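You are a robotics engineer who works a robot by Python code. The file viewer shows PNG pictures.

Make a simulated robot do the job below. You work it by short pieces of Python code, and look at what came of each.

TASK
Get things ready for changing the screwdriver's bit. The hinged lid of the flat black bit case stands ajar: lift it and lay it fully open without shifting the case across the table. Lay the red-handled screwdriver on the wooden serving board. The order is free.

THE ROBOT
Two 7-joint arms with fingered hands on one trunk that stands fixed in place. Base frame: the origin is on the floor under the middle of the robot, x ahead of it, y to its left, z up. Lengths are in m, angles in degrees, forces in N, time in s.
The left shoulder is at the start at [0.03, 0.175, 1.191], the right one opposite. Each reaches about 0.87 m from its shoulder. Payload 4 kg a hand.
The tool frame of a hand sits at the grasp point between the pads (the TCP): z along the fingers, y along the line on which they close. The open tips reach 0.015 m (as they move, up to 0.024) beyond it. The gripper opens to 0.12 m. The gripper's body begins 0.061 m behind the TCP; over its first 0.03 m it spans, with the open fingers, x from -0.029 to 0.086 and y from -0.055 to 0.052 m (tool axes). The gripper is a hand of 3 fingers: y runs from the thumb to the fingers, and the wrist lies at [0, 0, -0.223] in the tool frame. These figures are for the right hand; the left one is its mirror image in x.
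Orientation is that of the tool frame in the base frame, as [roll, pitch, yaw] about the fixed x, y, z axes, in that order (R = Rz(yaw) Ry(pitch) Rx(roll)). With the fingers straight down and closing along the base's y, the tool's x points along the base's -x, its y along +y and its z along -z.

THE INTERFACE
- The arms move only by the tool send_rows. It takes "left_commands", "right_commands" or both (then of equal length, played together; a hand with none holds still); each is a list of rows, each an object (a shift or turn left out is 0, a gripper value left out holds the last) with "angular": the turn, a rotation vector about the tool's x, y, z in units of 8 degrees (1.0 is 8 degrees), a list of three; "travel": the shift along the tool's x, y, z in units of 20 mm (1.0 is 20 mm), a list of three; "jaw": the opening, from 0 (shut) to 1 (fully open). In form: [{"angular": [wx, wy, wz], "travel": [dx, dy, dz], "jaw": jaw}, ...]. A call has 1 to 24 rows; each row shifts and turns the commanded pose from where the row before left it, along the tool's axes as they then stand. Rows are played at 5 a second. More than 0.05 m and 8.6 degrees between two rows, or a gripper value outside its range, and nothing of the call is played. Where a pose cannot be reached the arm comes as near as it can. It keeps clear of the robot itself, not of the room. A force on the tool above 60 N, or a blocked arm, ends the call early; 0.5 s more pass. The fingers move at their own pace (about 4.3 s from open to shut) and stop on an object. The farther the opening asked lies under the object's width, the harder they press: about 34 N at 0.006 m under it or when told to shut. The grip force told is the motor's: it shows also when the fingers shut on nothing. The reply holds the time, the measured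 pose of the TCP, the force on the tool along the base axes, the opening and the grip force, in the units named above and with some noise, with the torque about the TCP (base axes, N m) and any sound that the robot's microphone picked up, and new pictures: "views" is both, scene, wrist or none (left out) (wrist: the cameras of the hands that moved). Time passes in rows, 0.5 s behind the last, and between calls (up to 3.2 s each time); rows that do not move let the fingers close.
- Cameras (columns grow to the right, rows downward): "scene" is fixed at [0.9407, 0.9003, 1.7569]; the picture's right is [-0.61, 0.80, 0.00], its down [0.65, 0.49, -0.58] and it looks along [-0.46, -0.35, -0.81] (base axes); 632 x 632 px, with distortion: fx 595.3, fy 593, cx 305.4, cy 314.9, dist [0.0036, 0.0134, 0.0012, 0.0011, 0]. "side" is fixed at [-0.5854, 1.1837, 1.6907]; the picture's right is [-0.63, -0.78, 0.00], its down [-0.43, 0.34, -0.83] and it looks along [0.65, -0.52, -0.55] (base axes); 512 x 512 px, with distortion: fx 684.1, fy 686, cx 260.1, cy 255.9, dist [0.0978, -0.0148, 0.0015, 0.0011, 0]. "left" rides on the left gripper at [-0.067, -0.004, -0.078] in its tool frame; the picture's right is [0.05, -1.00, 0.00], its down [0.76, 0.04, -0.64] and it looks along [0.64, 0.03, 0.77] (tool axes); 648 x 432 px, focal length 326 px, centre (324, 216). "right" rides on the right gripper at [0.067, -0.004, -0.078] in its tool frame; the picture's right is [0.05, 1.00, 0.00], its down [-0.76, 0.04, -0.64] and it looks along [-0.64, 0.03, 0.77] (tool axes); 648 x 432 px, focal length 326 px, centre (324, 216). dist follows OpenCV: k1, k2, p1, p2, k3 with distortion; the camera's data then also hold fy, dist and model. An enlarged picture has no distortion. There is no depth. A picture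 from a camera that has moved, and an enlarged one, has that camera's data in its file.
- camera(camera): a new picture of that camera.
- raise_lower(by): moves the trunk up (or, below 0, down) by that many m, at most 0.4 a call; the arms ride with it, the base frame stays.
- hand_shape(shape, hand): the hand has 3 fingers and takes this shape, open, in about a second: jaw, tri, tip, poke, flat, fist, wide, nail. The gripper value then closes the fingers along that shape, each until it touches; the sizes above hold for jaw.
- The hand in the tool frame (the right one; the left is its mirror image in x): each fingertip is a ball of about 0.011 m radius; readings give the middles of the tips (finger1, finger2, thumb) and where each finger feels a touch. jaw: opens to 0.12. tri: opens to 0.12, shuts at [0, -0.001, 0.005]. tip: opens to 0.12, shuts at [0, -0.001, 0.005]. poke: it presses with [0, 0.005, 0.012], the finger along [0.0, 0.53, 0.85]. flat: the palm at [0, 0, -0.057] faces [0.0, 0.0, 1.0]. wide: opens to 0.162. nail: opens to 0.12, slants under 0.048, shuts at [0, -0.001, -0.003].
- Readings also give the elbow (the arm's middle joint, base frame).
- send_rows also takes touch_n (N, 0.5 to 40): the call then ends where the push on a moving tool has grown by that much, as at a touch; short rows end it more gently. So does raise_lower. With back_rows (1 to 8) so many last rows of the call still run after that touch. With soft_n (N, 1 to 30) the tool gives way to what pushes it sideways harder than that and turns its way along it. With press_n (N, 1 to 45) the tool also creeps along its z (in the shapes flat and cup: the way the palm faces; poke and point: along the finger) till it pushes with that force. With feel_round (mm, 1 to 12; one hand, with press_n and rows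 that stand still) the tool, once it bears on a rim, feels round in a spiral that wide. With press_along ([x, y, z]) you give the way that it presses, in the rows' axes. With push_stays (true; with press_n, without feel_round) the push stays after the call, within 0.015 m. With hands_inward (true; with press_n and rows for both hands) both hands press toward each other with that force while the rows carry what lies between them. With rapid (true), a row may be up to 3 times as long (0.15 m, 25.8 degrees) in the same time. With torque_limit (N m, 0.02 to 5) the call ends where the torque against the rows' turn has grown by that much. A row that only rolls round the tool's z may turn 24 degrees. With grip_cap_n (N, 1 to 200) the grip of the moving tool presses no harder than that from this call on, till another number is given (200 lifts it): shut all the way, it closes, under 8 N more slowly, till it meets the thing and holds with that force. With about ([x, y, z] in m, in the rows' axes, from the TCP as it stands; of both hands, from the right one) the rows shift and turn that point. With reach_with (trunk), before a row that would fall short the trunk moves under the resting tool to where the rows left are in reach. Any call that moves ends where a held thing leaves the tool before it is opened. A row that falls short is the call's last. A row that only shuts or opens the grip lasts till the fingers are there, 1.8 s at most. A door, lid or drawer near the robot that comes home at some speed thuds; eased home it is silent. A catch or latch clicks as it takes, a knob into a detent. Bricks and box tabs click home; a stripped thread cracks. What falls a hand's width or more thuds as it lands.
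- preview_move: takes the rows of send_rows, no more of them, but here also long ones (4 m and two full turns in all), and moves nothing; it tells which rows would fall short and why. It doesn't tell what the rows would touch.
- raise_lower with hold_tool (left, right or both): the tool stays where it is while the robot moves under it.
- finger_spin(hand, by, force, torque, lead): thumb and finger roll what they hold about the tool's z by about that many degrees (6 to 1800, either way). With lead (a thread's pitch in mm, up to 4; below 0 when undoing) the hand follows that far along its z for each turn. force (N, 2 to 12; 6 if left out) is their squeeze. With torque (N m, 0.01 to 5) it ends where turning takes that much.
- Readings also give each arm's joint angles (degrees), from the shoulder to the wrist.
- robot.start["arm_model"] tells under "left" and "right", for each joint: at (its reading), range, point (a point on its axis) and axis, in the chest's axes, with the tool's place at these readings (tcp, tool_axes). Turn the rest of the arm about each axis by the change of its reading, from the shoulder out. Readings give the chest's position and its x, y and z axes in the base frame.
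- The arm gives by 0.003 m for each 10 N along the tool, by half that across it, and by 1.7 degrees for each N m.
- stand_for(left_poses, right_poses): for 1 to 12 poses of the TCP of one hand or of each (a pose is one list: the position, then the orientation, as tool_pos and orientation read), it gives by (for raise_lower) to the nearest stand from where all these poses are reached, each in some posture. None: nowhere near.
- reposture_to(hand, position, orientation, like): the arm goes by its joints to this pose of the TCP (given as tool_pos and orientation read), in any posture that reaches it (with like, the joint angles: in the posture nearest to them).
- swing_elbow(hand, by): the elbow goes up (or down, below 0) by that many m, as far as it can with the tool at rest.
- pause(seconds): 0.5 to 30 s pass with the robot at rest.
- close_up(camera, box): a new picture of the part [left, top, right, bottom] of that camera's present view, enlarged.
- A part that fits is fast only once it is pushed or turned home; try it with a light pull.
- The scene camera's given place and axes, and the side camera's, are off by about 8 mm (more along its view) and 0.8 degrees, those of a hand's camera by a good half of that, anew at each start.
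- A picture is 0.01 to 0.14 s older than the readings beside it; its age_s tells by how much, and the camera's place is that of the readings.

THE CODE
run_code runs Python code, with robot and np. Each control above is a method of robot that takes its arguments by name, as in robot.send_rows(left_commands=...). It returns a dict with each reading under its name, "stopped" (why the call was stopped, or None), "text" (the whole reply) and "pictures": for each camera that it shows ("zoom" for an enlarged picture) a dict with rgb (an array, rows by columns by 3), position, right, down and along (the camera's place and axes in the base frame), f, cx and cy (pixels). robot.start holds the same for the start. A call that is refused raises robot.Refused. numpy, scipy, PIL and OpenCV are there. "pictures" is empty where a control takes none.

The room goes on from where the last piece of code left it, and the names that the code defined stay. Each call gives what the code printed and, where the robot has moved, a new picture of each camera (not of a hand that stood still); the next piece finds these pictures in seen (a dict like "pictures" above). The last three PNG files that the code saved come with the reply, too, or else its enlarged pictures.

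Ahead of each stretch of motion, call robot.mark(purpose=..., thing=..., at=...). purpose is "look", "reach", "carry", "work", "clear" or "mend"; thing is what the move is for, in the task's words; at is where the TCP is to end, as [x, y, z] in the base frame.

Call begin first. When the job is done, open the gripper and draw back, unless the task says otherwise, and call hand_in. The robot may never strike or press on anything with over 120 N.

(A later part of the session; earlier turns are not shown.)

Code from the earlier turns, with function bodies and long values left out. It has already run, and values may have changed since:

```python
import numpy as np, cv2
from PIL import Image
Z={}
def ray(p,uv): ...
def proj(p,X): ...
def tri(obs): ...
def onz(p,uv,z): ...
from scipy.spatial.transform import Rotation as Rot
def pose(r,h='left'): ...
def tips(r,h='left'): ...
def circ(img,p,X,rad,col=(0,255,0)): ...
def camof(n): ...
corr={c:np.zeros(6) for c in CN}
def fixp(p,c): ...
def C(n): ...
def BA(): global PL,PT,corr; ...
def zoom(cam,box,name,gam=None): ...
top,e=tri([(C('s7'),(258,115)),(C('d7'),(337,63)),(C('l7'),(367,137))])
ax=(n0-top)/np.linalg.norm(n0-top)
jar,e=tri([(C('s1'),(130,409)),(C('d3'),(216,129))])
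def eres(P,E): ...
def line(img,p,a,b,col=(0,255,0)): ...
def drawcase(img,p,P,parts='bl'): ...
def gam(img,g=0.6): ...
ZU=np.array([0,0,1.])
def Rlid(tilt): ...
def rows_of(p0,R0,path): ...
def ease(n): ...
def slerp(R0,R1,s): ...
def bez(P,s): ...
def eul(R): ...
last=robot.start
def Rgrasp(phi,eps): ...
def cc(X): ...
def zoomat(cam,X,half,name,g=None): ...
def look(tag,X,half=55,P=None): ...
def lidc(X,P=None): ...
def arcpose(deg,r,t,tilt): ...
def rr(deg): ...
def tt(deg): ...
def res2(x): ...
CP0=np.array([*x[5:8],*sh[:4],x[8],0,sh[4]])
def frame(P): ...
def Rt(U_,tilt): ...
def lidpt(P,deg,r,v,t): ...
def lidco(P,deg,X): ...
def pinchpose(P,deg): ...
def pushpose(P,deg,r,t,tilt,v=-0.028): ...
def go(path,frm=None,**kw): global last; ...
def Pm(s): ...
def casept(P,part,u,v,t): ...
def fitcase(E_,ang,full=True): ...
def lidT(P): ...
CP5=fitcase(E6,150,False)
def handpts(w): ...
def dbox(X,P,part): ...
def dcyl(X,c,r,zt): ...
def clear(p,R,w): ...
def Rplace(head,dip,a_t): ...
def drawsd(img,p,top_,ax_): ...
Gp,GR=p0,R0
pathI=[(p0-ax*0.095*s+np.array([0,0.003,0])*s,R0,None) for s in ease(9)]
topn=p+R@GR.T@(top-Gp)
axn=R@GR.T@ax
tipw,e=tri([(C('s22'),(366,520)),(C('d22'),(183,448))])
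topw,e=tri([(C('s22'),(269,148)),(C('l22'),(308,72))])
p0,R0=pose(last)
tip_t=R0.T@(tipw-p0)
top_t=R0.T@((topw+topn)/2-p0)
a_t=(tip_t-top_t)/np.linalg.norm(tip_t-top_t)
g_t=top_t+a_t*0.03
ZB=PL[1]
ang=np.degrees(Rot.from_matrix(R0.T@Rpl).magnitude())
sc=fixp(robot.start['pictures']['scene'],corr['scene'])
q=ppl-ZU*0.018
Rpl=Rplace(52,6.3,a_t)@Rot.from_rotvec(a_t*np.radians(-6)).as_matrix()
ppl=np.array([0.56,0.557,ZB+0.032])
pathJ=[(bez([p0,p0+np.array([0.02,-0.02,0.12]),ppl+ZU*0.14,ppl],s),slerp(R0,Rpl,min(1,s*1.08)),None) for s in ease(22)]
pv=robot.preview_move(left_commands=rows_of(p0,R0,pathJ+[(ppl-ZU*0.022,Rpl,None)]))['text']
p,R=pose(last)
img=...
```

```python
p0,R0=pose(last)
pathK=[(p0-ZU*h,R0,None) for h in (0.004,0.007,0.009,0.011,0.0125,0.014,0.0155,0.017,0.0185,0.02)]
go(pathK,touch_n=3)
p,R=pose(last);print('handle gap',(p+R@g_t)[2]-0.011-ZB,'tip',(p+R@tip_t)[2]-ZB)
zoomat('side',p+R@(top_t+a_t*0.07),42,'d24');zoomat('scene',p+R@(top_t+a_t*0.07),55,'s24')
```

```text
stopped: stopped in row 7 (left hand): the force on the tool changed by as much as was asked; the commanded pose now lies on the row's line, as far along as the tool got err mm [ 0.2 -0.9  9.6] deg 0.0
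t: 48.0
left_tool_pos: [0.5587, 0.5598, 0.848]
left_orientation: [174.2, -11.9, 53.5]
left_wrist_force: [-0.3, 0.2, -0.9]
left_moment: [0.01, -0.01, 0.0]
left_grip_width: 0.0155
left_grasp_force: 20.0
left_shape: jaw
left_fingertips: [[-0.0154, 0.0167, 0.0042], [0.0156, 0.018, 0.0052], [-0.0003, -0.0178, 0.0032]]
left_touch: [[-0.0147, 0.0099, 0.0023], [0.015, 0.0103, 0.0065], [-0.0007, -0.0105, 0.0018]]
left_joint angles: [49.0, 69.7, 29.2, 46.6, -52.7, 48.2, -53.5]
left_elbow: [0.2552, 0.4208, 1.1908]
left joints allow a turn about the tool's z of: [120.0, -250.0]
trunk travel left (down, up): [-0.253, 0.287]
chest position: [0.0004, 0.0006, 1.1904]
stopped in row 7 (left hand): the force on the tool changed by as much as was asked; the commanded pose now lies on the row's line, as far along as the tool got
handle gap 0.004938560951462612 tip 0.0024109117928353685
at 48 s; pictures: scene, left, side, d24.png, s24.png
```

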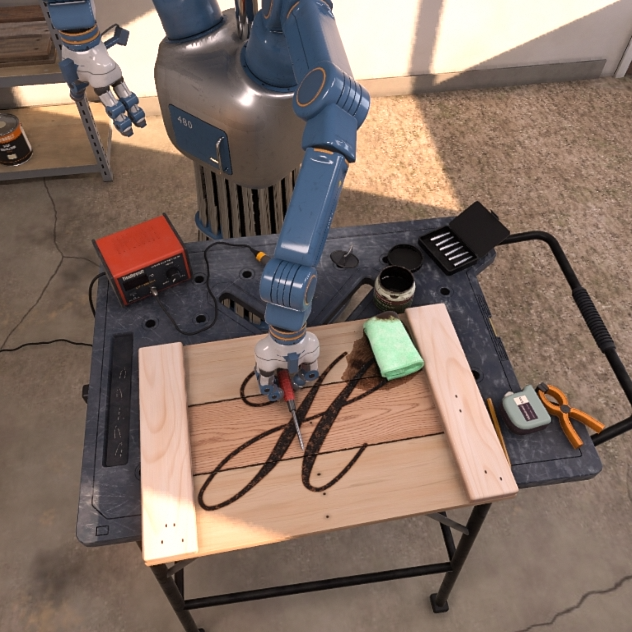

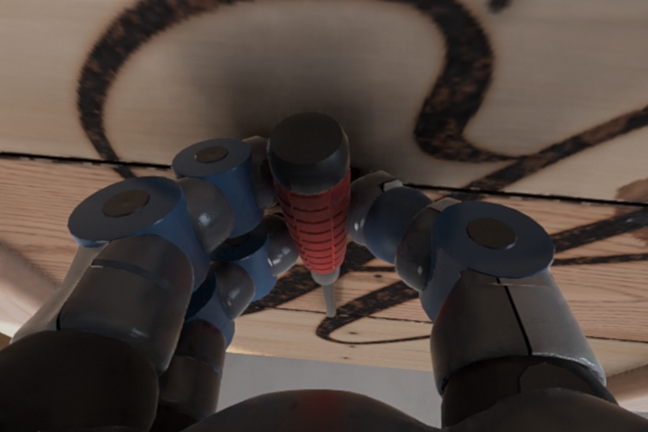

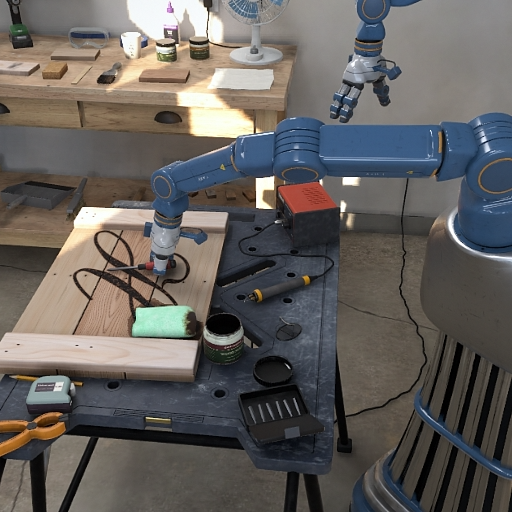

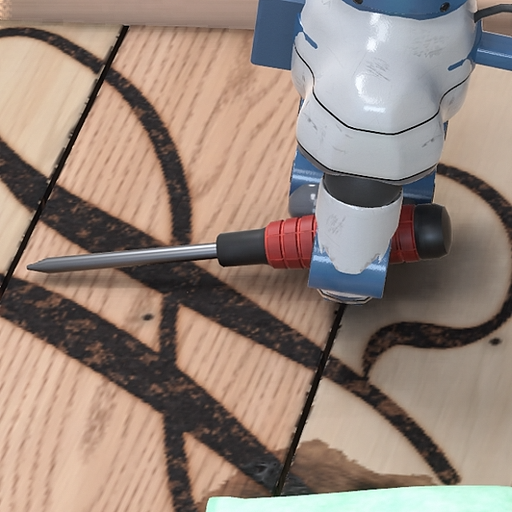

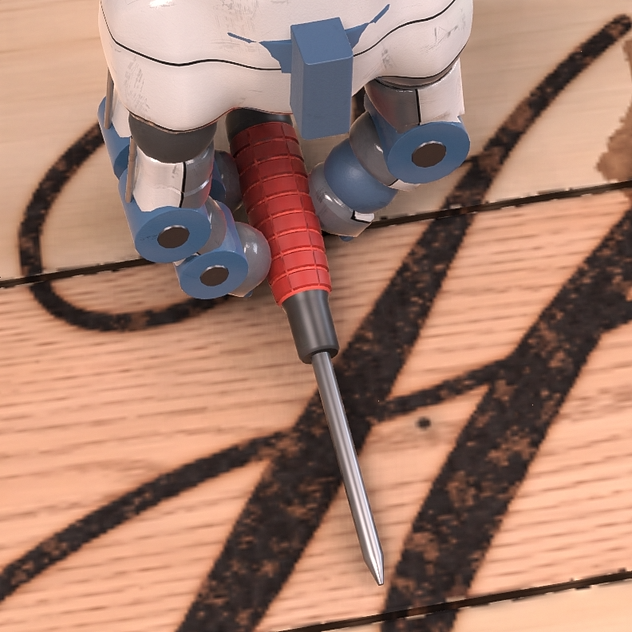

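```python
p0,R0=pose(last)
pe=p0+np.array([-0.05,-0.04,0.17])
pathL=[(p0,R0,j) for j in (0.165,0.195,0.225,0.225,0.26)]+[(p0+ZU*0.002,R0,0.34)]+[(bez([p0+ZU*0.002,p0+ZU*0.08,pe],s),R0,0.7) for s in ease(9)]
robot.mark(purpose='clear',thing='red-handled screwdriver',at=[float(x) for x in pe])
go(pathL)
zoom('scene',[190,310,400,520],'s25');zoom('scene',[365,180,520,335],'s26',0.7);zoom('side',[195,310,345,460],'d26',0.7)
for n in('s26','d26'):
    img=gam(Z[n]['rgb'],0.7);drawcase(img,C(n),CP0,'b');drawcase(img,C(n),CP5,'l');Image.fromarray(img).save(n+'.png')
```

```text
stopped: None err mm [ 1.3 -0.9 -1.4] deg 0.1
t: 52.1
left_tool_pos: [0.51, 0.5189, 1.0166]
left_orientation: [174.2, -12.0, 53.5]
left_wrist_force: [0.2, 0.2, 0.0]
left_moment: [-0.02, 0.0, -0.02]
left_grip_width: 0.0843
left_grasp_force: 0.1
left_shape: jaw
left_fingertips: [[-0.0157, 0.0524, 0.005], [0.015, 0.0523, 0.0051], [-0.0002, -0.0543, 0.0028]]
left_joint angles: [53.6, 39.8, 32.7, 78.9, -48.8, 50.0, -43.7]
left_elbow: [0.1858, 0.426, 1.3511]
left joints allow a turn about the tool's z of: [130.0, -280.0]
trunk travel left (down, up): [-0.253, 0.287]
chest position: [0.0004, 0.0005, 1.1903]
at 52 s; pictures: scene, left, side, s25.png, s26.png, d26.png
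```

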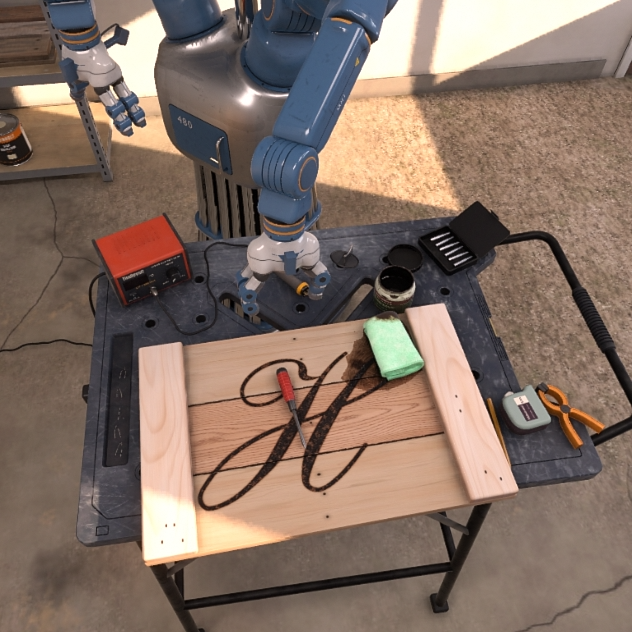

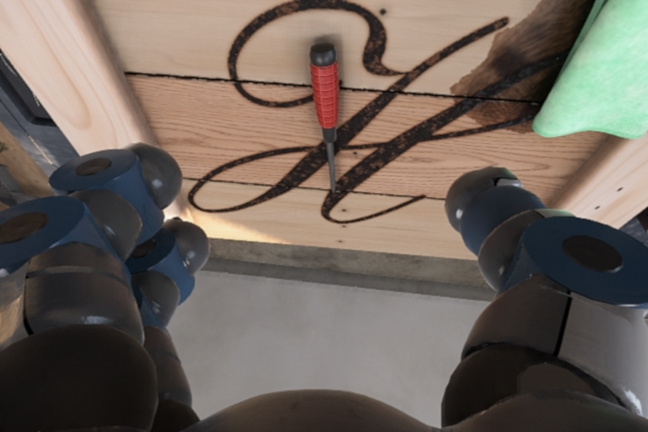

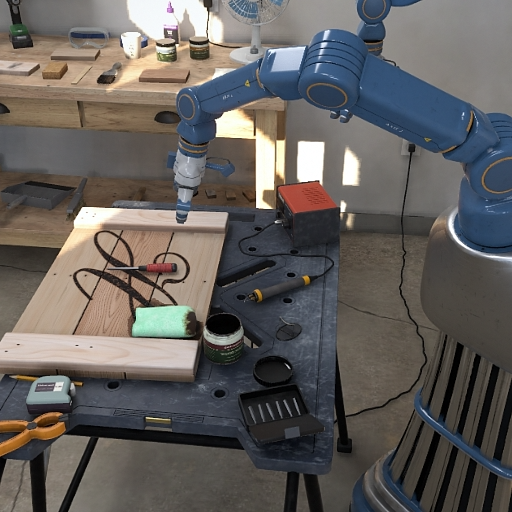

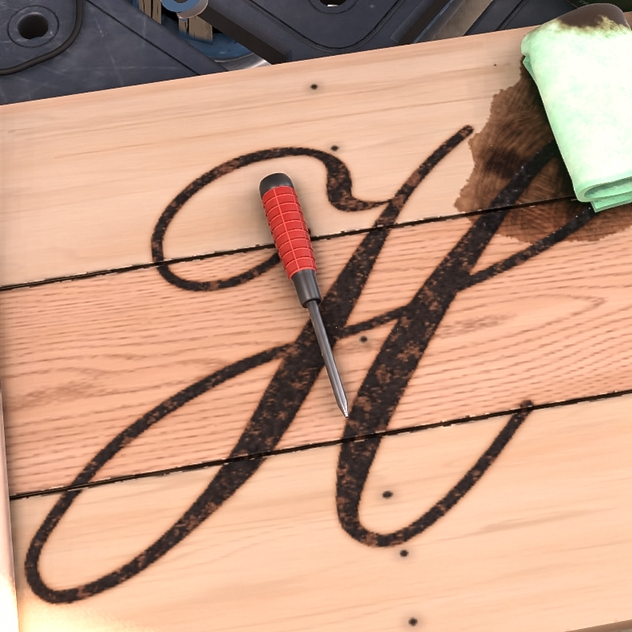

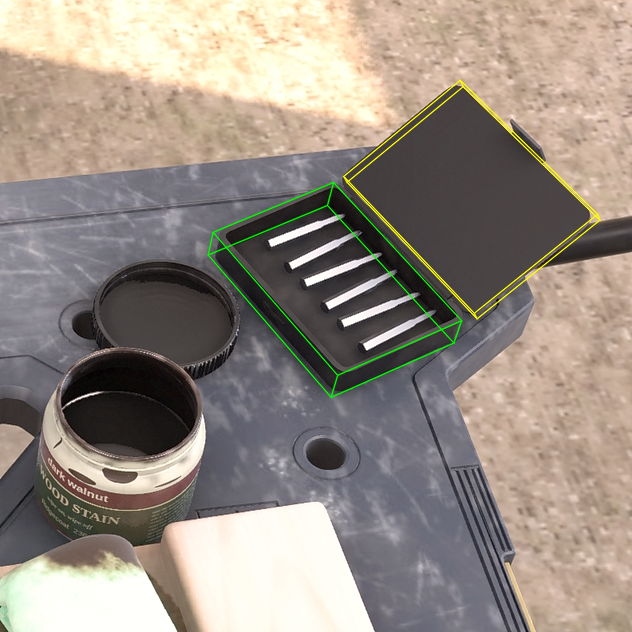

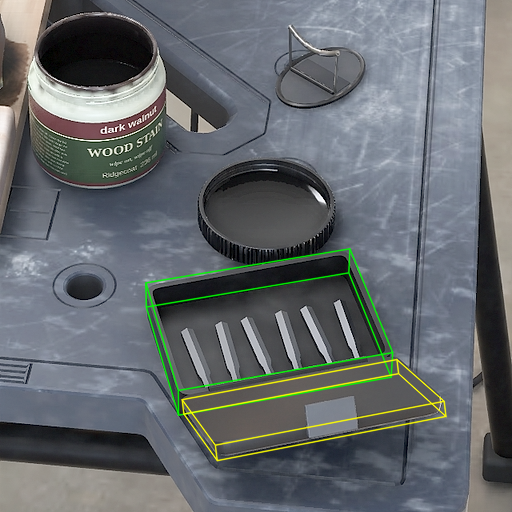

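Request:
hand_in()

```text
Handed in.
```

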